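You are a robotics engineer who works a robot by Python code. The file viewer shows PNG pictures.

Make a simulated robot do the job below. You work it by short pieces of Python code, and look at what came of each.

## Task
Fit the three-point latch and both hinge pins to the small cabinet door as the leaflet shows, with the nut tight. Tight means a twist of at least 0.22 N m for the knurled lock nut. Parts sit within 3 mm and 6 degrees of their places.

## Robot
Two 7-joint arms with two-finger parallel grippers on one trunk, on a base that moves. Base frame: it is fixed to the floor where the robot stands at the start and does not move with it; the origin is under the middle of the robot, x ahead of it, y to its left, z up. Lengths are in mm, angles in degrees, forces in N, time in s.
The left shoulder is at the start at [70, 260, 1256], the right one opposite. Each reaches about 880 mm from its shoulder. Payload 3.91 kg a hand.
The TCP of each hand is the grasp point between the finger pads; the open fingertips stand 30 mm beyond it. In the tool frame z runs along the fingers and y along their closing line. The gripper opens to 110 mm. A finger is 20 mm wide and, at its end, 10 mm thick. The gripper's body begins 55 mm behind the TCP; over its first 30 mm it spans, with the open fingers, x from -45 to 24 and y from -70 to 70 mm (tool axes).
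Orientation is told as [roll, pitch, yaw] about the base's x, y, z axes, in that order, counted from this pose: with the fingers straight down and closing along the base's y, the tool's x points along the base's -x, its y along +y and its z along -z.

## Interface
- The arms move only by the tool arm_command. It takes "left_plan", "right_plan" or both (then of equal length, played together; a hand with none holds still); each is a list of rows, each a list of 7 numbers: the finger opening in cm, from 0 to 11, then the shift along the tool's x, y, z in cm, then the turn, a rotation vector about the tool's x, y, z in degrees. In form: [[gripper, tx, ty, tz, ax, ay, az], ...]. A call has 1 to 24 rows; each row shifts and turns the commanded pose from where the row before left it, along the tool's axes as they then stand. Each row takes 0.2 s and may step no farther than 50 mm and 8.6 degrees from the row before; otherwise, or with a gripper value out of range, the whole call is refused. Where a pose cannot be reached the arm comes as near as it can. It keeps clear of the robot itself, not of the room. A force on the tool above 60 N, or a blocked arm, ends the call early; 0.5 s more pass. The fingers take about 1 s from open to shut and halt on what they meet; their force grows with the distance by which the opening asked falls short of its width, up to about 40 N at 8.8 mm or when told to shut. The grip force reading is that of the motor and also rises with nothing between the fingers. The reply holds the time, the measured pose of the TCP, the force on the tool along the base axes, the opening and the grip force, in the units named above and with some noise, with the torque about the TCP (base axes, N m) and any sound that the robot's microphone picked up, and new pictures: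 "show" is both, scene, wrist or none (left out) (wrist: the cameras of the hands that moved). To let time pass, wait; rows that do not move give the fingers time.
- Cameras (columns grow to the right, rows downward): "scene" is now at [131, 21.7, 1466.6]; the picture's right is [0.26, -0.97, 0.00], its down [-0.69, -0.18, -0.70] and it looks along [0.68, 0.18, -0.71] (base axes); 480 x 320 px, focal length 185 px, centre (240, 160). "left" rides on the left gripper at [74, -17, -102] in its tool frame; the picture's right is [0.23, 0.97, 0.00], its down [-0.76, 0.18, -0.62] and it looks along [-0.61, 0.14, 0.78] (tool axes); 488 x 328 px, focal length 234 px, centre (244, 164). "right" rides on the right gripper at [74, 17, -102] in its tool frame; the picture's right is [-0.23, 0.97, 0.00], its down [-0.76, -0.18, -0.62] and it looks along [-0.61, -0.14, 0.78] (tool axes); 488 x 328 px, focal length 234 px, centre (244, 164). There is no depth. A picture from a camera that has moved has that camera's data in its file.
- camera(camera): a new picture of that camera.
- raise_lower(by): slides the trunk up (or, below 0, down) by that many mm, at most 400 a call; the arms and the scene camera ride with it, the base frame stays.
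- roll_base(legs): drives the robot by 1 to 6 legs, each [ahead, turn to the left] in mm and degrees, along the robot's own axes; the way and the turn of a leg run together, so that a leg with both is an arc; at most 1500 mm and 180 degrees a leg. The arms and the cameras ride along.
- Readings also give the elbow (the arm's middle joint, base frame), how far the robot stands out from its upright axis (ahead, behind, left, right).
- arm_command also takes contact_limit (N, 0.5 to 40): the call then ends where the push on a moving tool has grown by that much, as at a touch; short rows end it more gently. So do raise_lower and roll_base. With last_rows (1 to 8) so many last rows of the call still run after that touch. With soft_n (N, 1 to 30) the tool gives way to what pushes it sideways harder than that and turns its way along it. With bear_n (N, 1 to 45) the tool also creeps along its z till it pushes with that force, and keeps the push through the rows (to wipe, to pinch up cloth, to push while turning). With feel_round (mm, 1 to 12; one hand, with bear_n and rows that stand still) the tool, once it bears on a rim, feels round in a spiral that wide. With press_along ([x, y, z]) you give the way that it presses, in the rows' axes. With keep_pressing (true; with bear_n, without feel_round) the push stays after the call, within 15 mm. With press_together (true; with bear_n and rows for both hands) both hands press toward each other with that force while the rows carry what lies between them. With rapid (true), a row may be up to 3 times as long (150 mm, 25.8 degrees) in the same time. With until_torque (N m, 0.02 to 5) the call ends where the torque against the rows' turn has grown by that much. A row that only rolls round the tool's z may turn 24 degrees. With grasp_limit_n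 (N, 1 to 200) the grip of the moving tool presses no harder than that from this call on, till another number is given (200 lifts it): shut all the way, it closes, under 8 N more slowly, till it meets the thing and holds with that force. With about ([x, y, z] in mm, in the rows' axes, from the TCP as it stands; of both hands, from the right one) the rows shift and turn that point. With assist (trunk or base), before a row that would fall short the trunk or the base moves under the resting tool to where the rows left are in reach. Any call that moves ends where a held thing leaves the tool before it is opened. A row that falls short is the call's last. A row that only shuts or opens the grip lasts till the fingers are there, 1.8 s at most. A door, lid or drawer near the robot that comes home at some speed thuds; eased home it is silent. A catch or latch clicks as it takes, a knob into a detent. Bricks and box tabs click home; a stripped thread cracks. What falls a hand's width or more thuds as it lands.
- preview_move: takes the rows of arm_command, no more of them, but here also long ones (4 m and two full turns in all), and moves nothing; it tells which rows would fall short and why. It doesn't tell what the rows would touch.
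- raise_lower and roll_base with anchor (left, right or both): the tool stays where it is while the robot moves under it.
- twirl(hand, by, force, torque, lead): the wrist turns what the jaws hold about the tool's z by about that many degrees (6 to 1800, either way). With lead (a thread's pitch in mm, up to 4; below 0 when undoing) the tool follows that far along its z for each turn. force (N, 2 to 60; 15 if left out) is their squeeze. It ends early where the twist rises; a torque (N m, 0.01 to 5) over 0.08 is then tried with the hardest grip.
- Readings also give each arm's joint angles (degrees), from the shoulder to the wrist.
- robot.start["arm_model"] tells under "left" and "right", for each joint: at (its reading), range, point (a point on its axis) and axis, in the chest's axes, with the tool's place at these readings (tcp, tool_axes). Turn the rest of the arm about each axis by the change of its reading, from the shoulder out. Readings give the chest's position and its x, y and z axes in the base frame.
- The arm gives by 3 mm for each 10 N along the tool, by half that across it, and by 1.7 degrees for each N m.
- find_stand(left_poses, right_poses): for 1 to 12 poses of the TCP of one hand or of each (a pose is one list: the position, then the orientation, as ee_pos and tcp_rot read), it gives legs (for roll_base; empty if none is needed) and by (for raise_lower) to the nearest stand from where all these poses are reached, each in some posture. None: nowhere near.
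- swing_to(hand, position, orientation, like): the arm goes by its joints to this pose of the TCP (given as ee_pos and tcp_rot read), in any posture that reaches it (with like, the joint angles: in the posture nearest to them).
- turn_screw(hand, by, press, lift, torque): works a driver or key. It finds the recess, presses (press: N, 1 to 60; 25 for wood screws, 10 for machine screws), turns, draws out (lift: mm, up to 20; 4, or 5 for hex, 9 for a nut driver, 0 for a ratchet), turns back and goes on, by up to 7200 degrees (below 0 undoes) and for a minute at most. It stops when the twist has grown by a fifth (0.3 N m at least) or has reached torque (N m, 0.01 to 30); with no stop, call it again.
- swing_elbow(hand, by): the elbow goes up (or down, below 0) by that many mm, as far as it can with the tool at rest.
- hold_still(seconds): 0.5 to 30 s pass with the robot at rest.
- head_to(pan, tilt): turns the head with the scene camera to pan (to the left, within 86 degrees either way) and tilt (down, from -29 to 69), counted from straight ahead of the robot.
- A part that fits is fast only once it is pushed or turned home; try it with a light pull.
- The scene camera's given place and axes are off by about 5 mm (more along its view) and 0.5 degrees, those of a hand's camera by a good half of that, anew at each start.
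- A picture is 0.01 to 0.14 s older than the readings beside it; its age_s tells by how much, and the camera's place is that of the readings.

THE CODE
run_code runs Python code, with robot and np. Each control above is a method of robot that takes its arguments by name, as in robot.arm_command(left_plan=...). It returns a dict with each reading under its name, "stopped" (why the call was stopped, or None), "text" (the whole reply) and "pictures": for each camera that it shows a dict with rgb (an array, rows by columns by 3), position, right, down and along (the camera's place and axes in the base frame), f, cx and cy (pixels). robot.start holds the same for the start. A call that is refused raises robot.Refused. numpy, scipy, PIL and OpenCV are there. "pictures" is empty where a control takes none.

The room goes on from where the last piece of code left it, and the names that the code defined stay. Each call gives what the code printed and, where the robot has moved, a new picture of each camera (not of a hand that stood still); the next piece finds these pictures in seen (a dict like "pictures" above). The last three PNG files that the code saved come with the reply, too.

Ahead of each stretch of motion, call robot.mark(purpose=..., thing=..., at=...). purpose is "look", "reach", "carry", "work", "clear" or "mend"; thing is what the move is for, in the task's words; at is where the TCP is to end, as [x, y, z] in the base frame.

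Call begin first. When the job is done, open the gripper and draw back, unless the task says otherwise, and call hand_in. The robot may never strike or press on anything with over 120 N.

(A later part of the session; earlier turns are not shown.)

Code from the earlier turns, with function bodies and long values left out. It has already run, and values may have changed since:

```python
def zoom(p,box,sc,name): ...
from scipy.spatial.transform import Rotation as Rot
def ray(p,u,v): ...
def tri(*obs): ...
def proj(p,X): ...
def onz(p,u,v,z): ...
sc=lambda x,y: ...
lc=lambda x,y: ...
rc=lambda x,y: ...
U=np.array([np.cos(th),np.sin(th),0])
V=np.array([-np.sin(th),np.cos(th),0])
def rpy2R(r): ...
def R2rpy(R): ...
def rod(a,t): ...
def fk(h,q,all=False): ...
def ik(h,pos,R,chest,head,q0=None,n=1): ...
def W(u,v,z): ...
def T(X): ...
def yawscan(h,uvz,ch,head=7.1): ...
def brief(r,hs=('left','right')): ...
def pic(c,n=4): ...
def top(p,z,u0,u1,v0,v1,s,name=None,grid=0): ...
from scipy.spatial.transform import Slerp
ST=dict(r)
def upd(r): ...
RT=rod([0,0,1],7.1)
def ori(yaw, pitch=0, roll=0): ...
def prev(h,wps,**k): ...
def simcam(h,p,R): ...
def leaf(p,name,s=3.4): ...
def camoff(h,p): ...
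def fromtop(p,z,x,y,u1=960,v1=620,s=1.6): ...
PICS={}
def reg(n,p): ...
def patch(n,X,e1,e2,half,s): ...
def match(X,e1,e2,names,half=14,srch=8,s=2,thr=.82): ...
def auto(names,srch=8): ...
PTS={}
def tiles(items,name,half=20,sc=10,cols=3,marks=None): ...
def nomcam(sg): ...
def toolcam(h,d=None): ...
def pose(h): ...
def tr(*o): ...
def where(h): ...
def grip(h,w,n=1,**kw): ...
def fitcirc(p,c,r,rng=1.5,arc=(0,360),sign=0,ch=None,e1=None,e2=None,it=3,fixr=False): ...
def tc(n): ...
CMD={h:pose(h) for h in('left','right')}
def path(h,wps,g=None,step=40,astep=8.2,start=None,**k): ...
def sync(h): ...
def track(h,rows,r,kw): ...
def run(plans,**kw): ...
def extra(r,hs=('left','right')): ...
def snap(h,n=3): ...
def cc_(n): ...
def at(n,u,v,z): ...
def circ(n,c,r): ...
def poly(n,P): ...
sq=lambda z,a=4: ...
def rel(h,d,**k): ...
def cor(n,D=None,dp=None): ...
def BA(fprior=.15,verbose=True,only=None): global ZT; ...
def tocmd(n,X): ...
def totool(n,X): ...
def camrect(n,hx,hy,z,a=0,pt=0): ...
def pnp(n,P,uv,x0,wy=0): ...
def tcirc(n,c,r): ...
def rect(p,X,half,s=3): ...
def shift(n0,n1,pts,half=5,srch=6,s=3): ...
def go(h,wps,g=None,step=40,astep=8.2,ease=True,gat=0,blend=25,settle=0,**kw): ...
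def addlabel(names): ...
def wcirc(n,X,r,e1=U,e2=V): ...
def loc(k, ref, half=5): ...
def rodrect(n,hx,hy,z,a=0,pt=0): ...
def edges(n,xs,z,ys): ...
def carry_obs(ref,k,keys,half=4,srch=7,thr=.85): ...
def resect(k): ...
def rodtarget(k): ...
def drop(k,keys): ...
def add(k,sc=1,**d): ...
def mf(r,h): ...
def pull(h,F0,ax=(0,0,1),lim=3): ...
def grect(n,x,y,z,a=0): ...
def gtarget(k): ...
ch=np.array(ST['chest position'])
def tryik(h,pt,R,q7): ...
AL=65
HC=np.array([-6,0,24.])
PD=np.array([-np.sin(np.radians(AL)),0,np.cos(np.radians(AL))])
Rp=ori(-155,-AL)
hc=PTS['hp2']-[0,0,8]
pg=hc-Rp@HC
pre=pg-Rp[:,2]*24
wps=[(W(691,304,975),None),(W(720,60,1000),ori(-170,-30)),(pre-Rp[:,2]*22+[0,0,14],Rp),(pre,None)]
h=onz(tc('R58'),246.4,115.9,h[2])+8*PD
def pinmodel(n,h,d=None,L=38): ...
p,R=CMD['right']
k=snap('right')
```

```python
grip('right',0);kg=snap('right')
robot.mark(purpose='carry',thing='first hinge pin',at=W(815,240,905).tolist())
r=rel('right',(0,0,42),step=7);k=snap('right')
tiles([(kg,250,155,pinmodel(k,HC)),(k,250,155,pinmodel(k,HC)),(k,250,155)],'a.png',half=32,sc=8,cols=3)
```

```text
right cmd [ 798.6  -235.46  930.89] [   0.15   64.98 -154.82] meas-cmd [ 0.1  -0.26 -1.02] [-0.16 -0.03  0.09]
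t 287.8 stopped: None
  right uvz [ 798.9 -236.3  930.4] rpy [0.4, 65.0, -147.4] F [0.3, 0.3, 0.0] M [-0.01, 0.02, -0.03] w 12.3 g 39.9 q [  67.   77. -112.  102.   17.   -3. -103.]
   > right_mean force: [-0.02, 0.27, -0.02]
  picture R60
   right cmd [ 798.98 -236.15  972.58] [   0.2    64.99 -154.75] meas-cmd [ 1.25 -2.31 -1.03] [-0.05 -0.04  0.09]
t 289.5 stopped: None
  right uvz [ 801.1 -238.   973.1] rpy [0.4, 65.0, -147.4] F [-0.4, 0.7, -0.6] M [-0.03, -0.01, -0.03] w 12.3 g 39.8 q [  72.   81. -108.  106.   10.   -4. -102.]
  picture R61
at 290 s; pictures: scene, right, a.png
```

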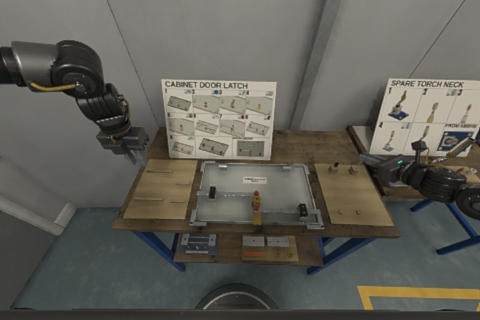

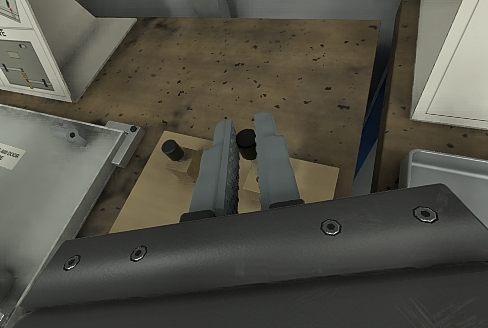

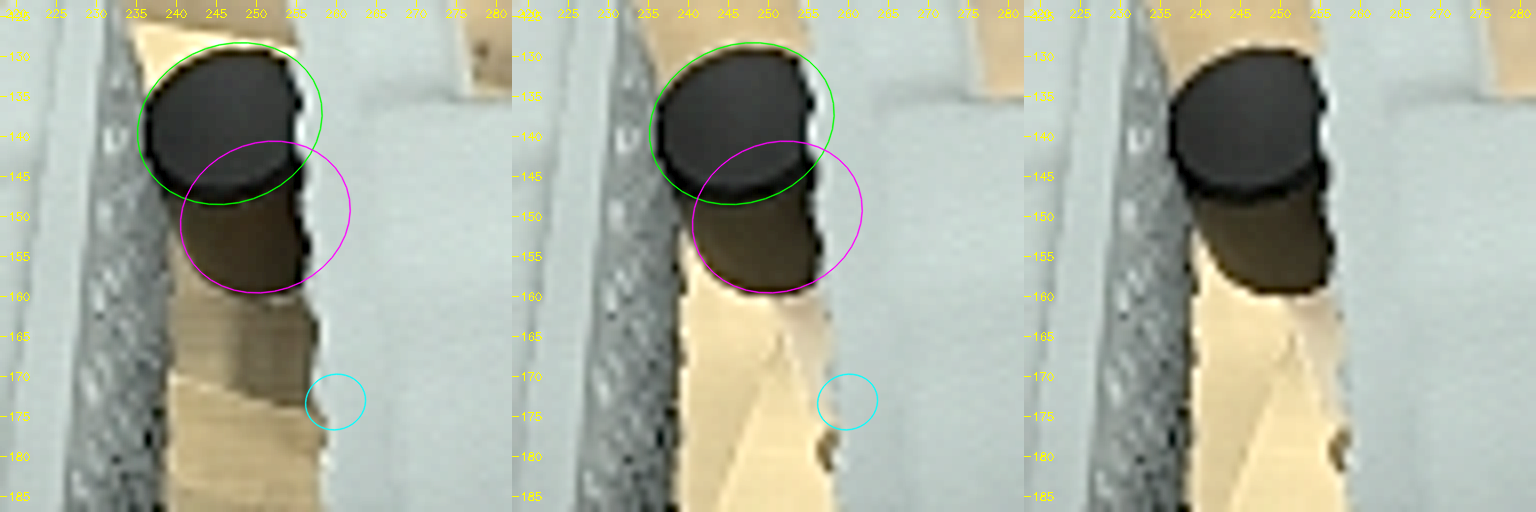

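```python
KL_=W(815.2,264.6,886.3);KR_=PTS['knR'].copy()
RL=ori(-269.85,90-AL);print(T(RL@PD));TIP=HC+46*PD
pt=KL_-RL@TIP-12*V-9*U
Rm=Slerp([0,1],Rot.from_matrix([CMD['right'][1],RL]))(.45).as_matrix()
wps=[(W(785,-70,1005),Rm),(pt+W(0,-12,55),RL),(pt,None)]
prev('right',wps,blend=25)
go('right',wps,blend=25,settle=3);k=snap('right')
zoom(PICS[k],(0,0,488,240),3,'b.png')
Z=np.array([0,0,1.])
tiles([(k,250,155,pinmodel(k,HC)+[wcirc(k,KL_,3.2,U,Z),wcirc(k,KL_,7,U,Z)]),(k,250,155)],'a.png',half=36,sc=10,cols=2)
```

```text
[-0.  1. -0.]
19 every row is in reach
   right cmd [806.61 190.93 906.62] [  0.02 -25.06  90.18] meas-cmd [ 0.82 -0.3   3.67] [0.2  0.07 0.12]
t 294.0 stopped: None
  right uvz [808.7 190.1 905.1] rpy [0.1, -25.1, 97.3] F [0.7, -0.4, 0.1] M [0.0, -0.03, 0.0] w 12.3 g 40.1 q [ 81.  16. -97.  79. -57.   4.  64.]
   > right_mean force: [0.17, 0.04, -0.36]
  picture R62
at 294 s; pictures: scene, right, b.png, a.png
```

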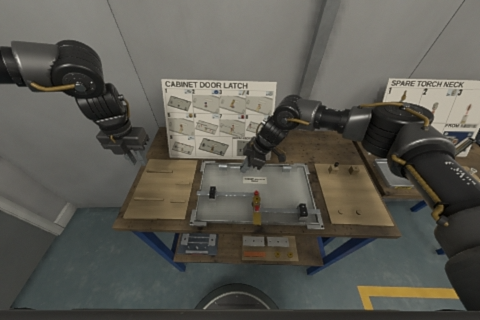

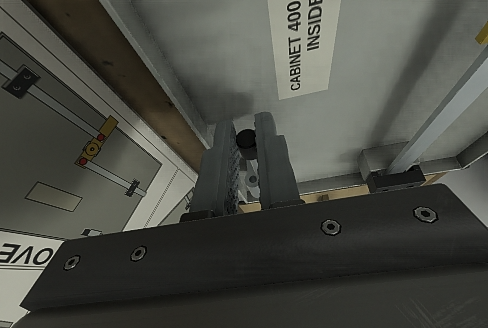

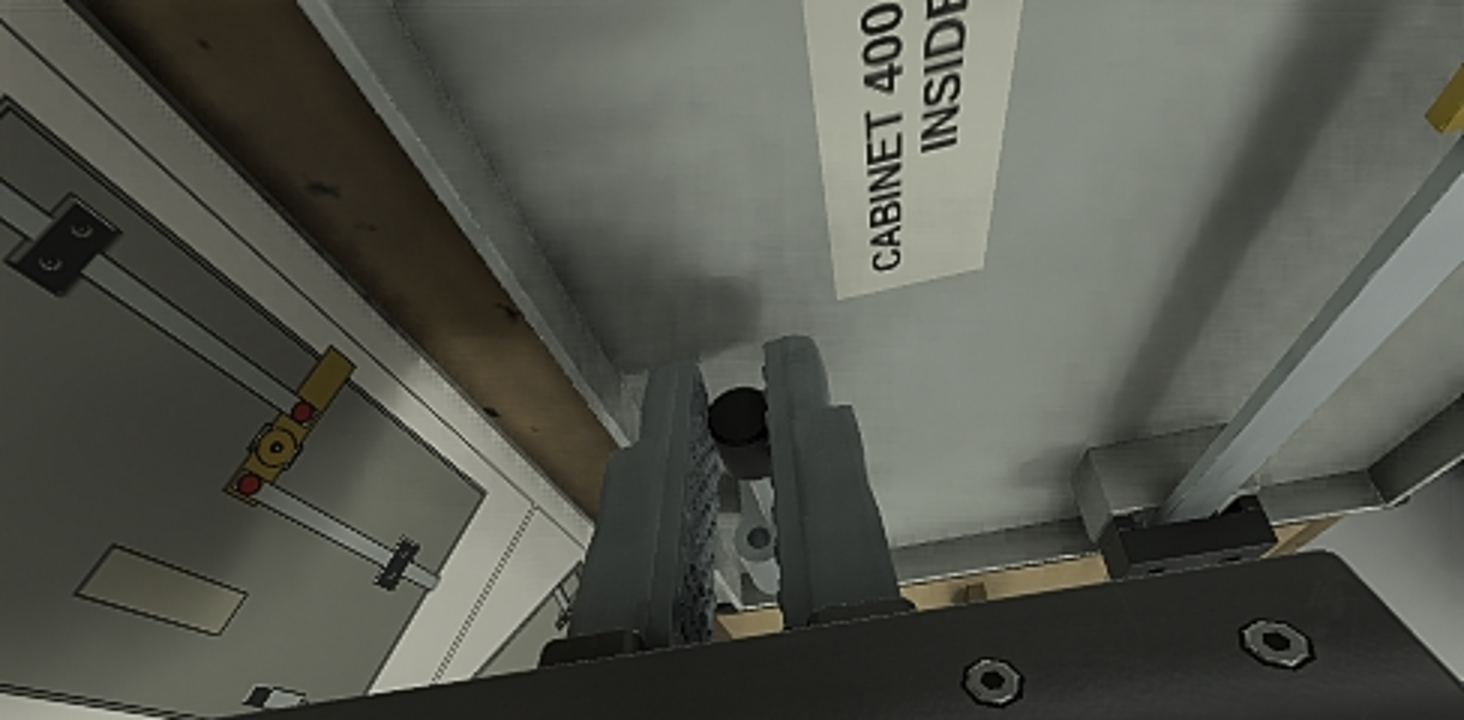

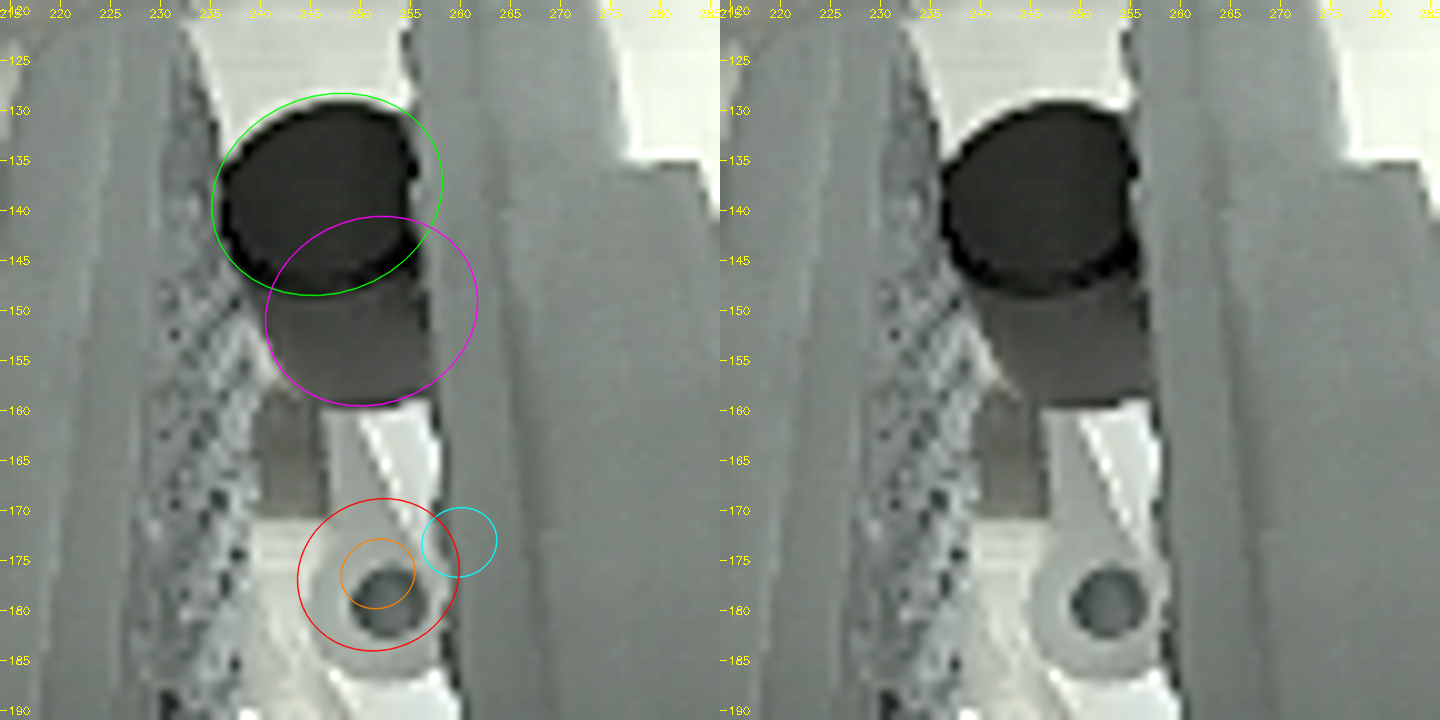

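```python
add('R62',knL=(252.8,179.3));add('L18',knL=(93.3,145.8));add('L19',knL=(67.3,150.3));add('R62',3,lblFL=(838,300),lblNL=(984,267))
PTS['knL']=KL_;resect('R62')
carry_obs('R24','R62',['x_lbl3','x_lbl4','x_lbl5','x_lbl6'],half=6,srch=3,thr=.8)
add('R59',hp2=(245.9,137.7),hb2NR=(263.3,175.5))
BA(only=('kn','hp','lbl'))
print('head in tool at grasp',totool('R59',PTS['hp2'])+8*PD)
E1=np.cross([0,1.,0],PD)   # across the pin, in the tool's x-z plane
def pinoff(k,X,uv=None):
    q=totool(k,X)
    if uv is not None:
        o,d=ray(tc(k),*uv);q=o+d*((q-o)@PD)/(d@PD)
    d=q-TIP;print('  bore-tip: along %.2f  y %.2f  down %.2f'%(d@PD,d[1],d@E1),'world',T(PICS[k]['cmd'][1]@d));return d
HC2=HC+[-.2,0,0];TIP=HC2+46*PD
d=pinoff('R62',PTS['knL'],(252.8,179.3));pinoff('R62',PTS['knL'])
kl=snap('left');tiles([(kl,*proj(cor(kl),KL_))],'a.png',half=45,sc=8,cols=1)
```

```text
resect R62 [-1.11 -2.15  1.05  0.05  0.01 -0.04] {'lblNL': 0.04, 'lblFL': 0.24, 'knL': 0.3}
scene [ 1.85 -2.94  0.22  0.31  0.18 -0.2   0.  ] sd [4.4  4.32 5.13 0.39 0.38 0.5  0.27]
left [ 1.35  0.56 -3.46 -0.31  0.01  0.05 -0.09] sd [0.19 0.22 0.33 0.07 0.05 0.05 0.12]
right [-1.3  -2.39  4.17 -0.03 -0.15  0.05 -0.01] sd [0.13 0.16 0.27 0.05 0.04 0.03 0.1 ]
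ZT 860.87 0.37 npts 231 {'L0': (23, 0.37), 'L1': (39, 0.09), 'L10': (11, 0.15), 'L11': (5, 0.16), 'L15': (7, 0.13), 'L18': (9, 0.22), 'L19': (8, 0.22), 'L2': (35, 0.16), 'L21': (6, 0.31), 'L22': (6, 0.24), 'L23': (6, 0.2), 'L24': (3, 0.06), 'L25': (13, 0.08), 'L26': (10, 0.09), 'L27': (10, 0.1), 'L28': (9, 0.09), 'L29': (8, 0.08), 'L3': (13, 0.2), 'L30': (6, 0.09), 'L5': (1, 0.13), 'L7': (2, 0.2), 'L9': (13, 0.43), 'R0': (13, 0.26), 'R1': (111, 0.09), 'R10': (9, 0.05), 'R11': (8, 0.18), 'R12': (6, 0.16), 'R13': (8, 0.24), 'R14': (6, 0.15), 'R15': (7, 0.07), 'R16': (7, 0.07), 'R17': (7, 0.05), 'R18': (10, 0.14), 'R19': (10, 0.2), 'R2': (88, 0.09), 'R20': (2, 0.14), 'R21': (11, 0.09), 'R22': (7, 0.07), 'R23': (7, 0.05), 'R24': (11, 0.07), 'R28': (15, 0.32), 'R29': (13, 0.32), 'R34': (13, 0.18), 'R35': (12, 0.34), 'R36': (12, 0.24), 'R37': (8, 0.23), 'R38': (7, 0.18), 'R39': (8, 0.19), 'R4': (43, 0.14), 'R40': (11, 0.18), 'R42': (10, 0.3), 'R43': (3, 0.22), 'R44': (5, 0.15), 'R45': (5, 0.15), 'R46': (12, 0.29), 'R48': (7, 0.28), 'R49': (6, 0.21), 'R5': (44, 0.16), 'R50': (5, 0.22), 'R53': (8, 0.36), 'R54': (9, 0.32), 'R55': (5, 0.27), 'R58': (8, 0.33), 'R59': (2, 0.33), 'R6': (34, 0.1), 'R62': (7, 0.17), 'R7': (26, 0.19), 'R8': (12, 0.08), 'R9': (10, 0.08), 'S1': (1, 0.01)}
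knR [815.8   45.35 887.09] [0.21 0.05 0.12 0.24]
lblNR [754.85 109.52 863.65] [0.2  0.14 0.72 0.28 0.12 0.05 0.16 0.09 0.08 0.1  0.32]
lblFR [785.03 109.93 863.99] [0.22 0.1  0.44 0.21 0.07 0.09 0.02 0.16 0.14 0.16]
knLo [814.89 294.57 886.07] [0.05 0.13 0.04]
lblNL [754.55 199.55 863.81] [0.22 0.82 0.34 0.19 0.32 0.31 0.14 0.06 0.17 0.07 0.08 0.19]
lblFL [784.58 199.72 864.04] [0.36 0.15 0.11 0.01 0.15 0.17 0.1 ]
hp1 [ 814.78 -147.48  923.2 ] [0.22 0.45 0.76 0.64]
hp2 [ 814.78 -227.5   923.25] [0.28 0.42 0.63 0.32 0.3 ]
knL [815.59 264.87 886.79] [0.13 0.33 0.25]
head in tool at grasp [-5.59 -0.3  22.99]
  bore-tip: along 13.26  y -7.97  down 1.62 world [ 7.92 13.29 -1.61]
  bore-tip: along 13.26  y -7.87  down 1.67 world [ 7.83 13.29 -1.66]
  picture L32
at 294 s; pictures: a.png
```

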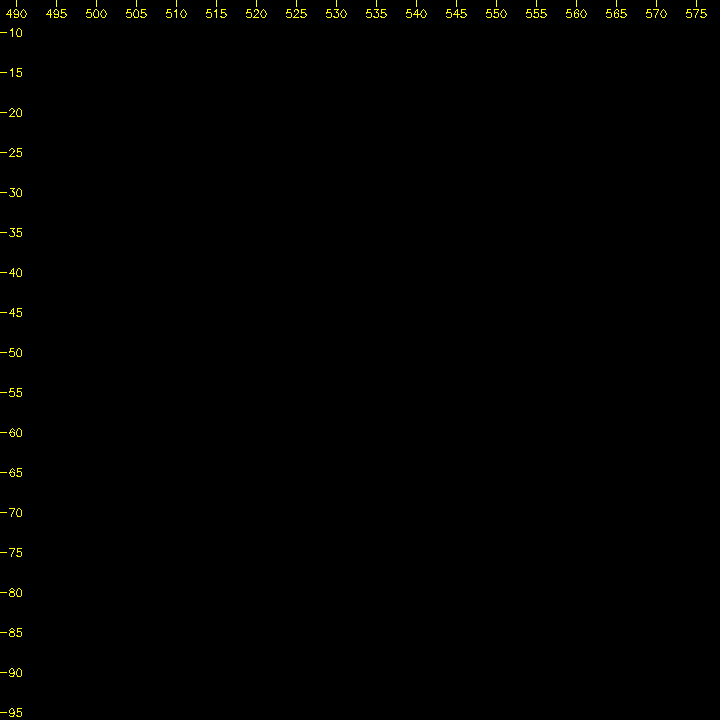

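```python
HC2=np.array([-5.8,0,23.3]);TIP=HC2+46*PD
d=pinoff('R62',PTS['knL'],(252.8,179.3));p,R=CMD['right'];tp=p+R@(TIP+d)
go('right',[(tp-RL@TIP-7*V,RL),(tp-RL@TIP-4*V,None)],step=5,blend=1.5,settle=2);k=snap('right')
LB=['lblFL','lblNL','x_lbl3','x_lbl4','x_lbl5','x_lbl6']
carry_obs('R62',k,LB,half=6,srch=5,thr=.85);resect(k);d=pinoff(k,PTS['knL'])
tiles([(k,252,168,pinmodel(k,HC2)+[wcirc(k,PTS['knL'],3.2,U,Z),wcirc(k,PTS['knL'],7,U,Z)]),(k,252,168)],'a.png',half=24,sc=15,cols=2)
```

```text
bore-tip: along 13.92  y -7.97  down 2.08 world [ 7.92 13.95 -2.07]
   right cmd [815.22 200.36 904.94] [  0.02 -25.02  90.19] meas-cmd [ 2.46 -1.77  1.1 ] [0.06 0.05 0.17]
t 295.5 stopped: None
  right uvz [817.9 198.1 903.5] rpy [0.1, -25.1, 97.3] F [-0.3, 0.3, -0.5] M [0.02, -0.03, 0.0] w 12.3 g 40.3 q [ 81.  14. -97.  75. -57.   6.  63.]
   > right_mean force: [0.1, 0.13, -0.03]
  picture R63
  resect R63 [-0.25  0.09 -0.36 -0.   -0.03  0.01] {'x_lbl5': 0.15, 'x_lbl6': 0.17, 'lblNL': 0.14, 'lblFL': 0.22}
  bore-tip: along 4.96  y 1.27  down 0.54 world [-1.29  4.95 -0.54]
at 296 s; pictures: scene, right, a.png
```

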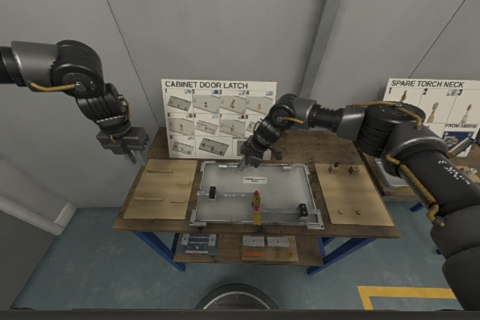

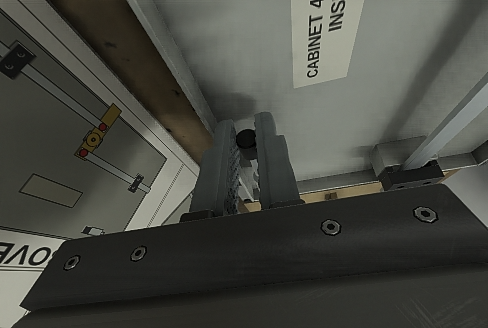

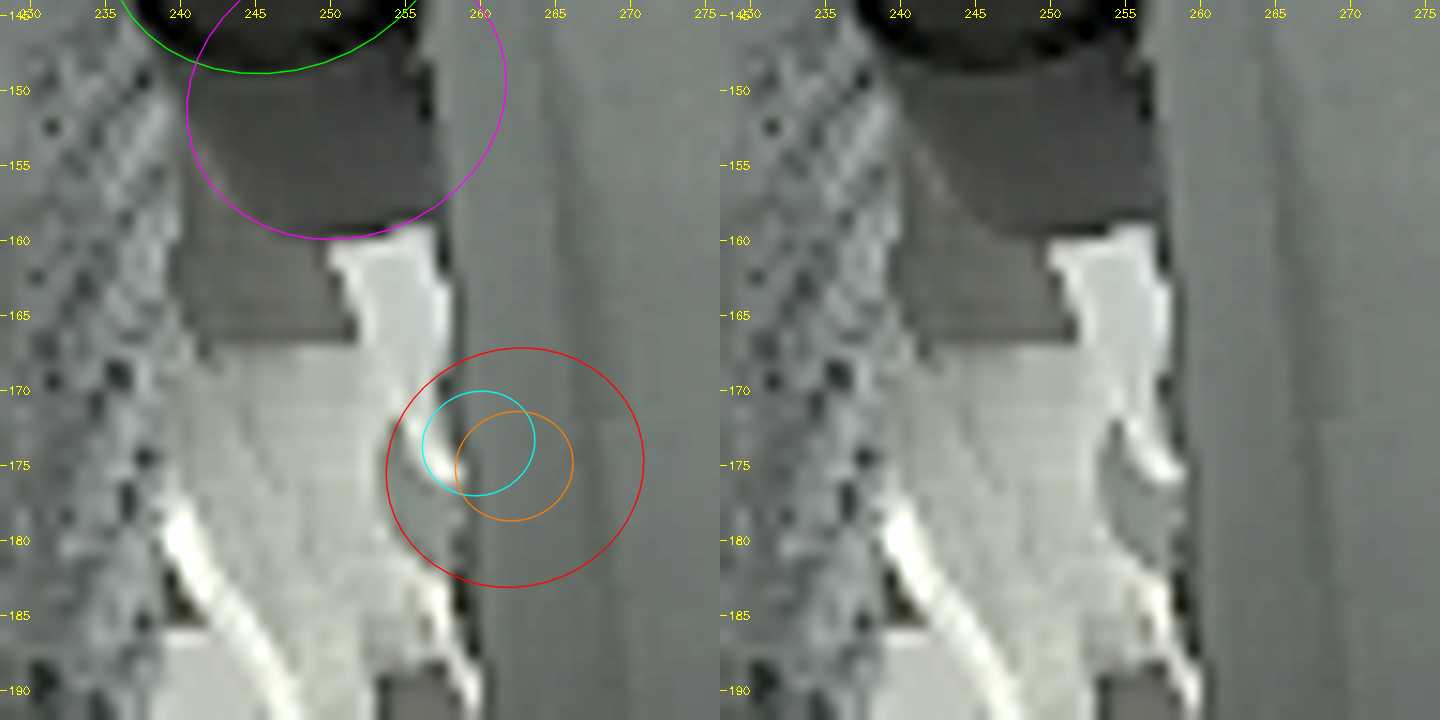

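```python
robot.mark(purpose='work',thing='first hinge pin',at=W(814,243,905).tolist())
dd=np.array([0,1.35,0])+.5*E1+2*PD
run({'right':[[0,*(dd/10),0,0,0]]})
r=run({'right':[[0,0,0,0,0,0,0]]*7},bear_n=5,press_along=PD.tolist());k=snap('right')
carry_obs('R63',k,LB,half=6,srch=5,thr=.85);resect(k);d=pinoff(k,PTS['knL'])
tiles([(k,252,162,pinmodel(k,HC2)+[wcirc(k,PTS['knL'],3.2,U,Z),wcirc(k,PTS['knL'],7,U,Z)]),(k,252,162)],'a.png',half=36,sc=10,cols=2)
```

```text
right cmd [814.45 202.24 904.38] [  0.06 -25.05  90.19] meas-cmd [ 1.97 -0.41 -0.22] [0.11 0.11 0.04]
t 296.2 stopped: None
  right uvz [817.8 203.  903.8] rpy [0.1, -25.1, 97.3] F [0.0, -0.6, 0.1] M [-0.02, 0.01, 0.0] w 12.3 g 40.5 q [ 81.  13. -97.  76. -57.   5.  63.]
   right cmd [815.47 214.55 904.85] [  0.13 -25.09  90.32] meas-cmd [ 1.01 12.32  0.47] [0.04 0.06 0.16]
t 298.2 stopped: None
  right uvz [816.1 212.8 903.7] rpy [0.1, -25.1, 97.3] F [-0.4, 0.6, -0.2] M [0.0, 0.02, -0.04] w 12.3 g 39.4 q [ 81.  12. -97.  74. -57.   5.  64.]
   > right_mean force: [0.04, 0.02, -0.06]
  picture R64
  resect R64 [ 0.1  -0.25 -0.82  0.   -0.    0.  ] {'x_lbl6': 0.21, 'lblNL': 0.04, 'lblFL': 0.18}
  bore-tip: along -9.99  y -0.74  down -0.38 world [ 0.81 -9.99  0.36]
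at 298 s; pictures: scene, right, a.png
```

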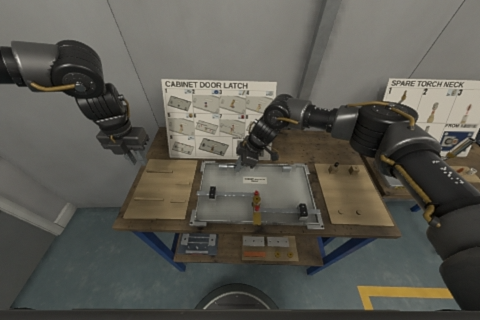

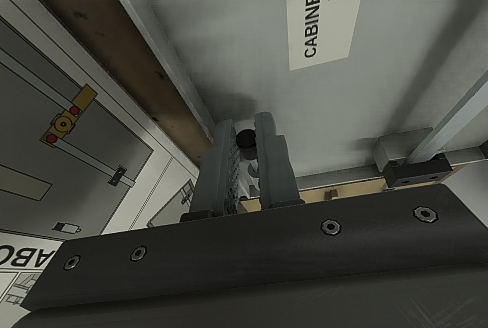

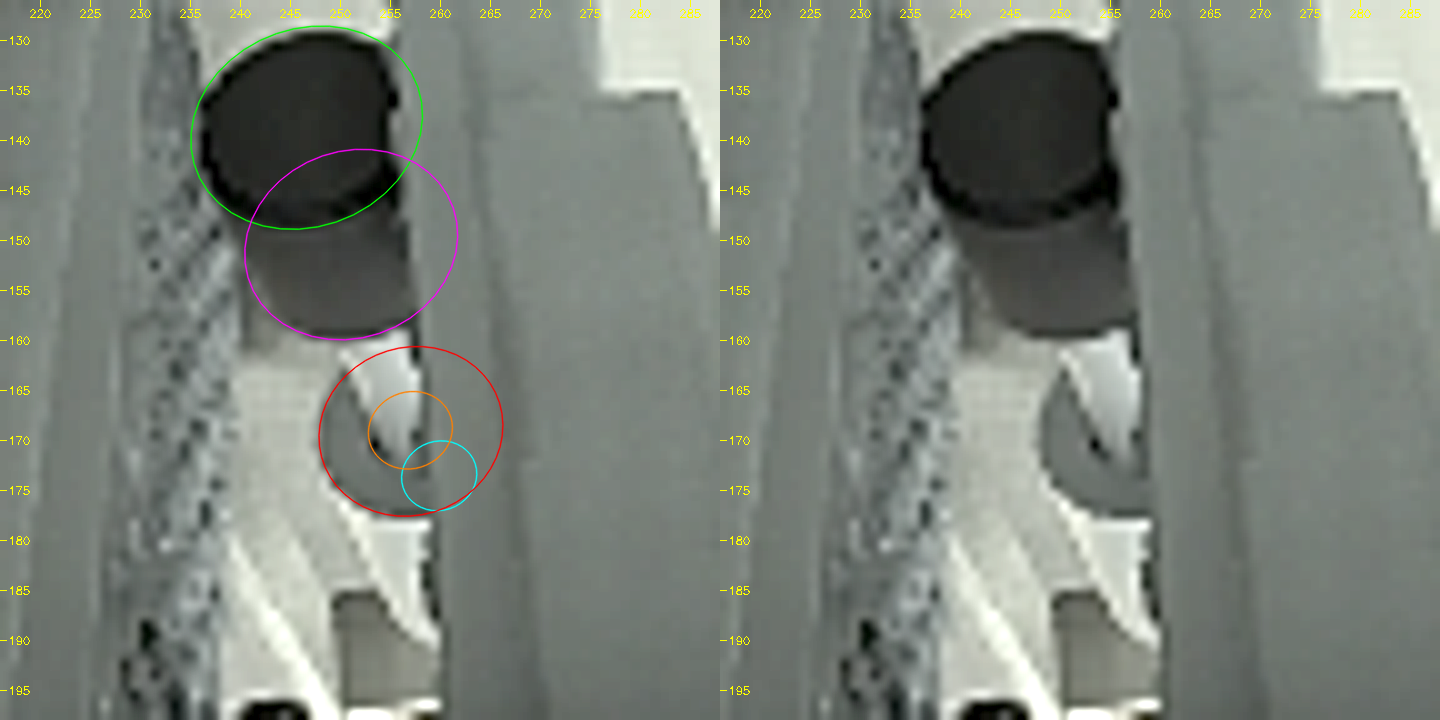

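```python
r=run({'right':[[0,0,-.03,0,0,0,0]]+[[0,0,0,0,0,0,0]]*12},bear_n=8,press_along=PD.tolist());k=snap('right')
carry_obs('R64',k,LB,half=5,srch=5,thr=.85);resect(k);d=pinoff(k,PTS['knL'])
tiles([(k,252,155,pinmodel(k,HC2)+[wcirc(k,PTS['knL'],3.2,U,Z),wcirc(k,PTS['knL'],7,U,Z)]),(k,252,155)],'a.png',half=36,sc=10,cols=2)
```

```text
right cmd [815.59 242.26 904.64] [  0.17 -24.83  90.2 ] meas-cmd [-0.18 27.71 -0.21] [-0.26  0.04 -0.1 ]
t 301.0 stopped: None
  right uvz [816.3 241.7 902.6] rpy [0.2, -24.8, 97.4] F [-0.2, -7.6, 2.5] M [-0.08, 0.02, 0.07] w 12.3 g 39.8 q [ 81.   7. -97.  70. -58.   5.  64.]
   > right_mean force: [0.2, -1.74, 0.38]
  picture R65
  resect R65 [-0.24 -0.21 -0.08  0.   -0.   -0.  ] {'lblFL': 0.01}
  bore-tip: along -38.22  y 0.04  down -1.07 world [  0.14 -38.22   1.18]
at 301 s; pictures: scene, right, a.png
```

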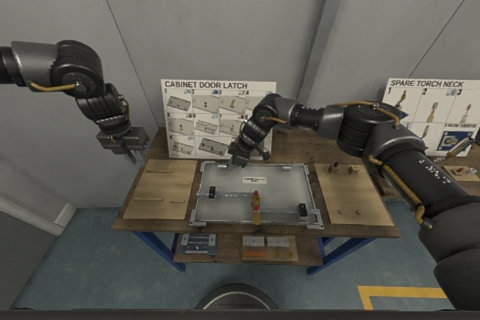

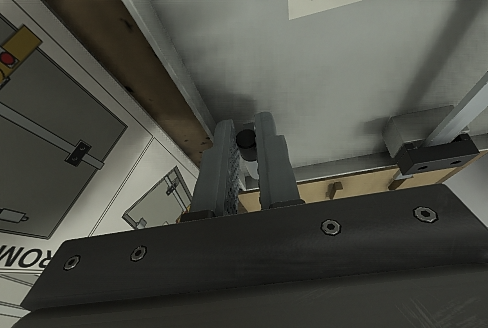

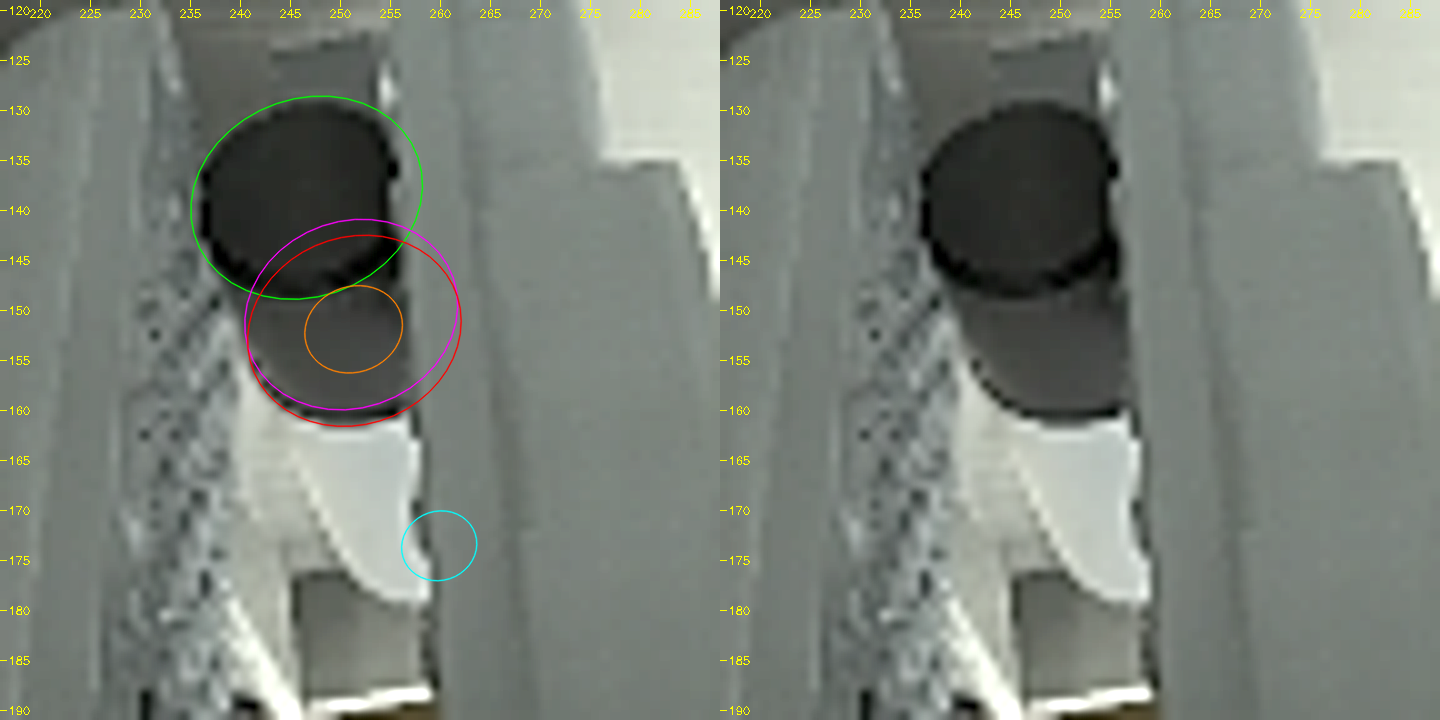

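```python
r=run({'right':[[0,0,0,0,0,0,0]]*6},bear_n=20,press_along=PD.tolist());k=snap('right')
tiles([('R65',252,155),(k,252,155)],'a.png',half=36,sc=10,cols=2)
```

```text
right cmd [815.84 243.96 905.04] [  0.24 -24.21  90.05] meas-cmd [0.25 1.7  0.4 ] [-0.62  0.06 -0.12]
t 302.4 stopped: None
  right uvz [816.  243.9 902.9] rpy [0.2, -24.2, 97.1] F [-1.2, -20.3, 2.8] M [-0.28, 0.03, 0.07] w 12.3 g 40.0 q [ 81.   6. -97.  69. -58.   5.  64.]
   > right_mean force: [0.28, -16.36, 2.68]
  picture R66
at 302 s; pictures: scene, a.png
```

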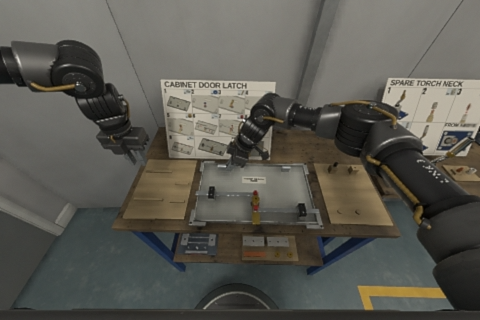

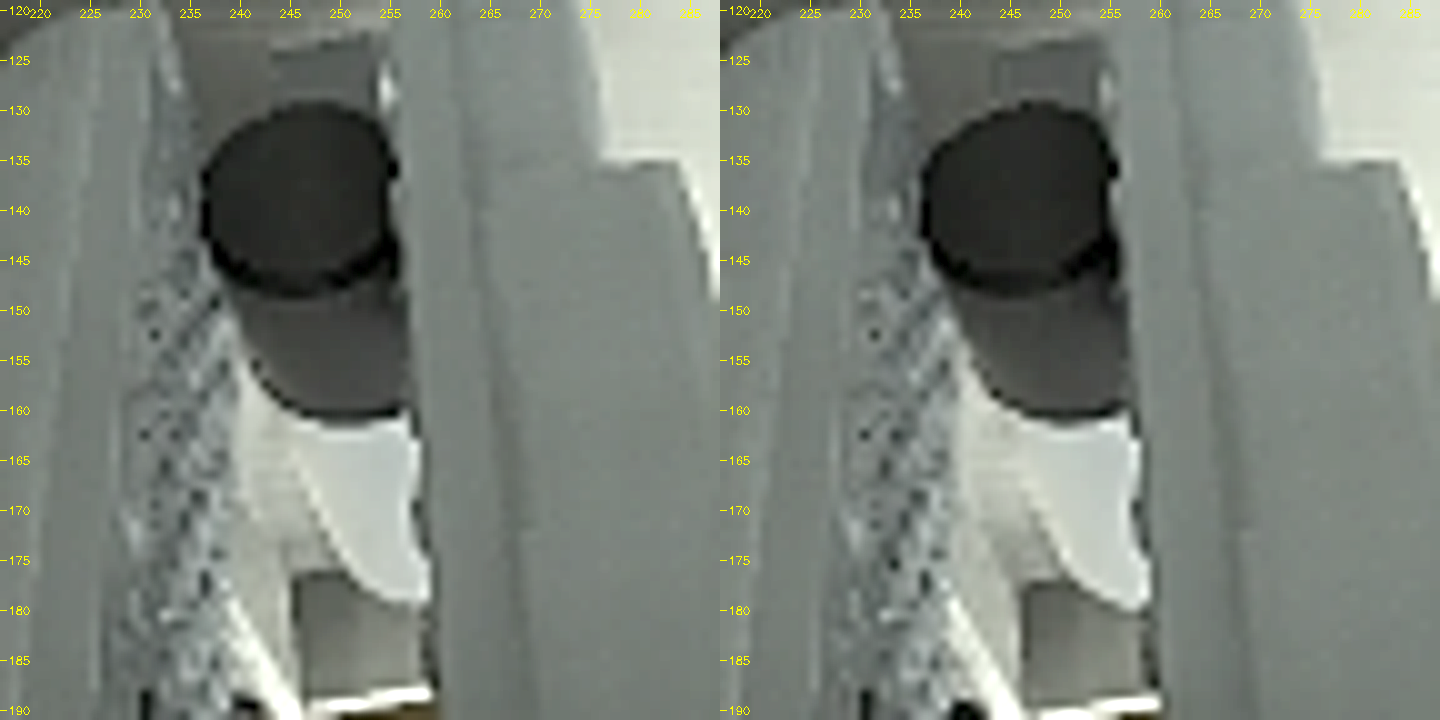

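```python
tiles([(n,*proj(cor(n),W(*q))) for q in[(712,293,875),(690,296,895)] for n in('R62','R64','R65','R66')],'b.png',half=32,sc=6,cols=4)
K=PTS['knL']
tiles([(n,252,158,[wcirc(n,K,7,U,Z),wcirc(n,K+30*V,7,U,Z),proj(cor(n),np.array([K-23.2*Z-4*U,K-23.2*Z+4*U]))]) for n in('R62','R64','R65')],'a.png',half=42,sc=6,cols=3)
for n in('R62','R64'):print(fitcirc(cor(n),K,7,e1=U,e2=Z,arc=(-10,100),sign=1)[1:],T(fitcirc(cor(n),K,7,e1=U,e2=Z,arc=(-10,100),sign=1,fixr=True)[0]))
print(fitcirc(cor('R62'),K,3.3,e1=U,e2=Z,sign=1)[1:],T(K))
```

```text
(7.23, 0.08) [815.83 264.87 887.07]
(7.15, 0.03) [815.67 264.87 887.15]
(3.33, 0.05) [815.59 264.87 886.79]
at 302 s; pictures: b.png, a.png
```

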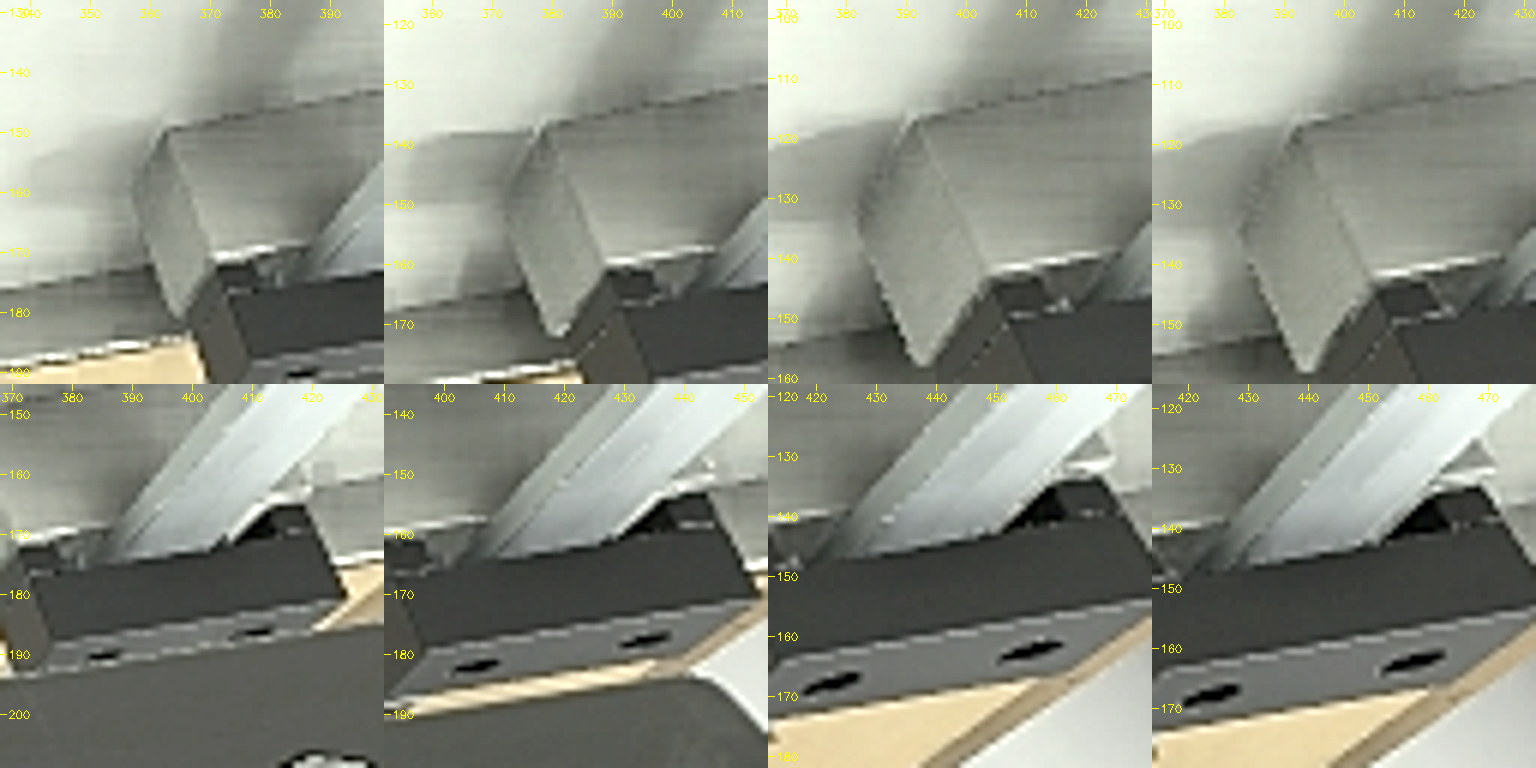

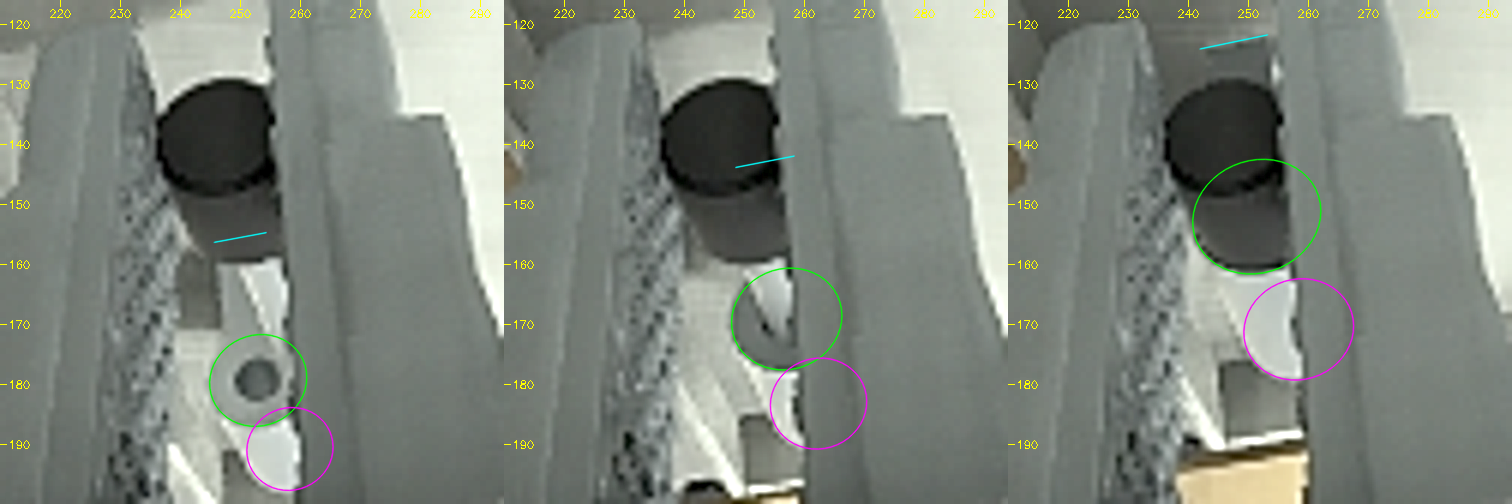

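```python
print(PD,E1,HC,HC2,TIP)
where('right')
k=snap('right'); print(k)
```

```text
[-0.91  0.    0.42] [ 0.42 -0.    0.91] [-6.  0. 24.] [-5.8  0.  23.3] [-47.49   0.    42.74]
  exact right [815.84 243.96 905.04] [  0.24 -24.21  90.05]
  picture R67
R67
at 302 s; pictures: none, as the robot has not moved
```

```python
zoom(PICS['R67'],(0,0,488,328),2,'a.png')
zoom(PICS['R67'],(184,90,324,230),7,'b.png')
print(T(CMD['right'][0]), T(pose('right')[0]))
```

```text
[815.84 243.96 905.04] [815.84 243.96 905.04]
at 302 s; pictures: a.png, b.png
```

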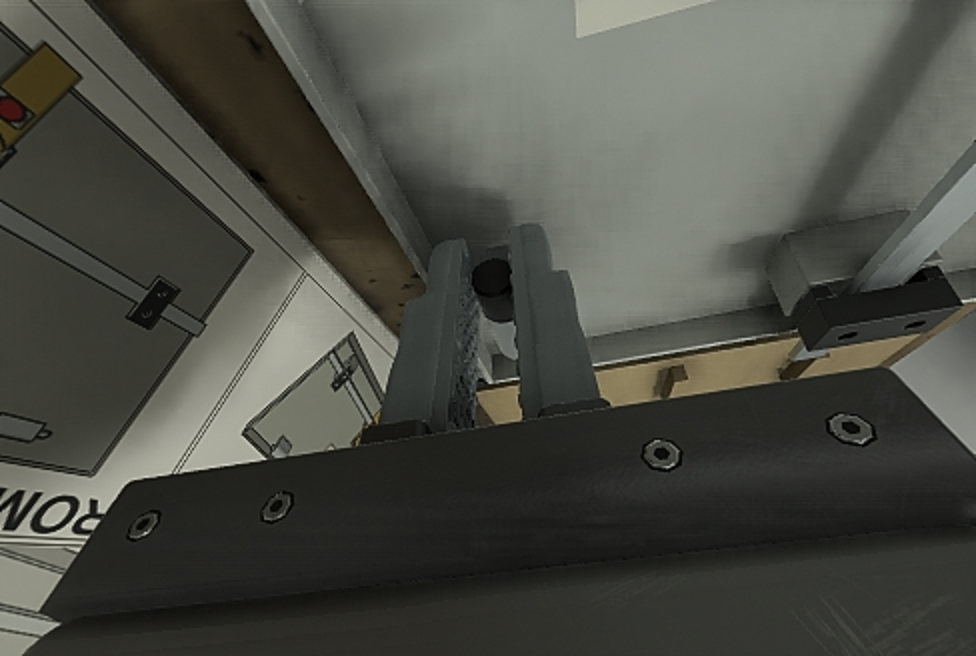

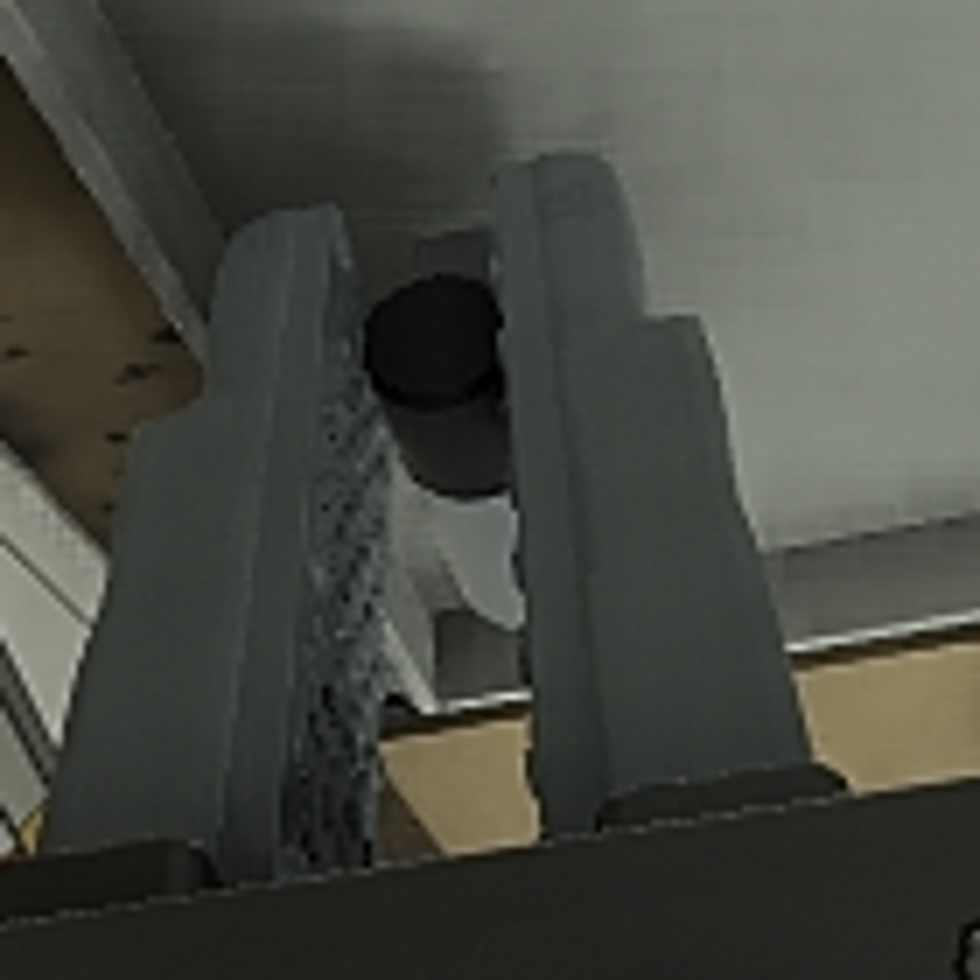

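```python
robot.mark(purpose='work',thing='hinge pin',at=(CMD['right'][0]+W(0,-2,0)).tolist())
r=run({'right':[[0,*(-PD*.15),0,0,0]]*2+[[0]*7]*2})
where('right')
```

```text
right cmd [815.85 240.96 905.08] [  0.24 -24.21  90.05] meas-cmd [-0.33  2.43  0.56] [ 0.06 -0.32 -0.21]
t 303.3 stopped: None
  right uvz [815.9 243.9 902.8] rpy [-0.1, -24.1, 97.2] F [0.2, -16.4, 2.5] M [-0.3, 0.04, 0.04] w 12.3 g 39.9 q [ 81.   6. -97.  70. -58.   5.  64.]
   > right_mean force: [-0.22, -15.61, 2.26]
  exact right [815.52 243.39 905.65] [ -0.11 -24.27  89.98]
at 303 s; pictures: scene
```

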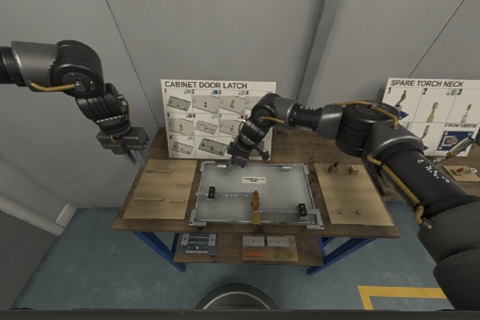

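```python
r=run({'right':[[0,*(-PD*.15),0,0,0]]*2+[[0]*7]*2})
where('right')
```

```text
right cmd [815.86 237.96 905.12] [  0.24 -24.21  90.05] meas-cmd [-0.41  5.06 -0.04] [ 0.34 -0.3   0.08]
t 304.2 stopped: None
  right uvz [815.9 243.8 902.7] rpy [-0.2, -24.6, 97.3] F [0.3, -8.6, -0.6] M [-0.24, 0.0, 0.06] w 12.3 g 39.7 q [ 81.   7. -96.  70. -58.   5.  64.]
   > right_mean force: [-0.05, -9.59, 0.7]
  exact right [815.45 243.02 905.09] [ -0.1  -24.55  90.27]
at 304 s; pictures: scene
```

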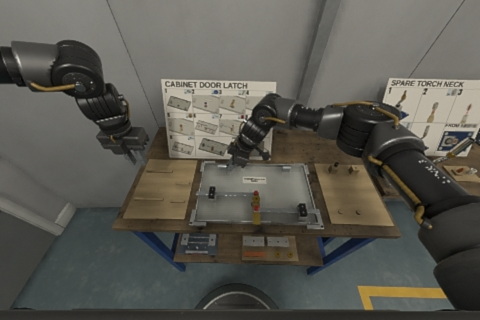

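```python
r=run({'right':[[0,*(-PD*.1625),0,0,0]]*4+[[0]*7]*3})
where('right'); k=snap('right')
```

```text
right cmd [816.5  240.84 904.87] [ -0.31 -25.24  90.35] meas-cmd [ 0.62  9.37 -0.34] [ 1.03 -0.49  0.08]
t 305.7 stopped: None
  right uvz [816.5 241.2 903.3] rpy [-0.3, -25.3, 97.4] F [-1.0, 0.3, -0.5] M [-0.01, 0.01, 0.01] w 12.3 g 40.0 q [ 81.   8. -96.  71. -57.   5.  64.]
   > right_mean force: [-0.85, 0.54, 0.18]
  exact right [816.5  240.84 904.87] [ -0.31 -25.24  90.35]
  picture R68
at 306 s; pictures: scene
```

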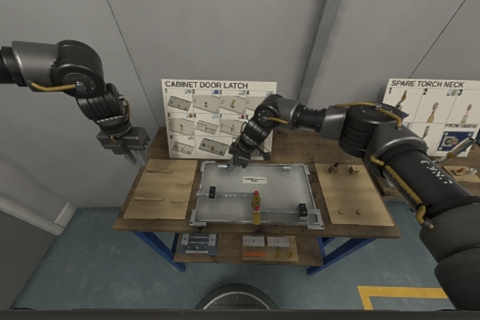

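```python
tiles([(n,250,155) for n in ('R65','R66','R67','R68')],'a.png',half=35,sc=9,cols=2)
for n in ('R62','R63','R64','R65','R66','R67','R68'): print(n,T(PICS[n]['tcp'][0]),R2rpy(RT.T@PICS[n]['tcp'][1]), T(PICS[n]['tcp'][0]+PICS[n]['tcp'][1]@HC2))
print(T(PTS['knL']), [ (k,T(v)) for k,v in PTS.items() if k.startswith('kn')])
```

```text
R62 [807.18 190.72 909.19] [  0.08 -25.2   90.24] [807.08 205.89 890.58]
R63 [816.94 199.13 905.71] [  0.06 -25.06  90.29] [816.84 214.25 887.06]
R64 [815.47 214.55 904.85] [  0.13 -25.09  90.32] [815.33 229.69 886.21]
R65 [815.59 242.26 904.64] [  0.17 -24.83  90.2 ] [815.47 257.31 885.93]
R66 [815.84 243.96 905.04] [  0.24 -24.21  90.05] [815.73 258.81 886.17]
R67 [815.84 243.96 905.04] [  0.24 -24.21  90.05] [815.73 258.81 886.17]
R68 [816.5  240.84 904.87] [ -0.31 -25.24  90.35] [816.53 256.02 886.27]
[815.59 264.87 886.79] [('knR', array([815.8 ,  45.35, 887.09])), ('knLo', array([814.89, 294.57, 886.07])), ('knL', array([815.59, 264.87, 886.79]))]
at 306 s; pictures: a.png
```

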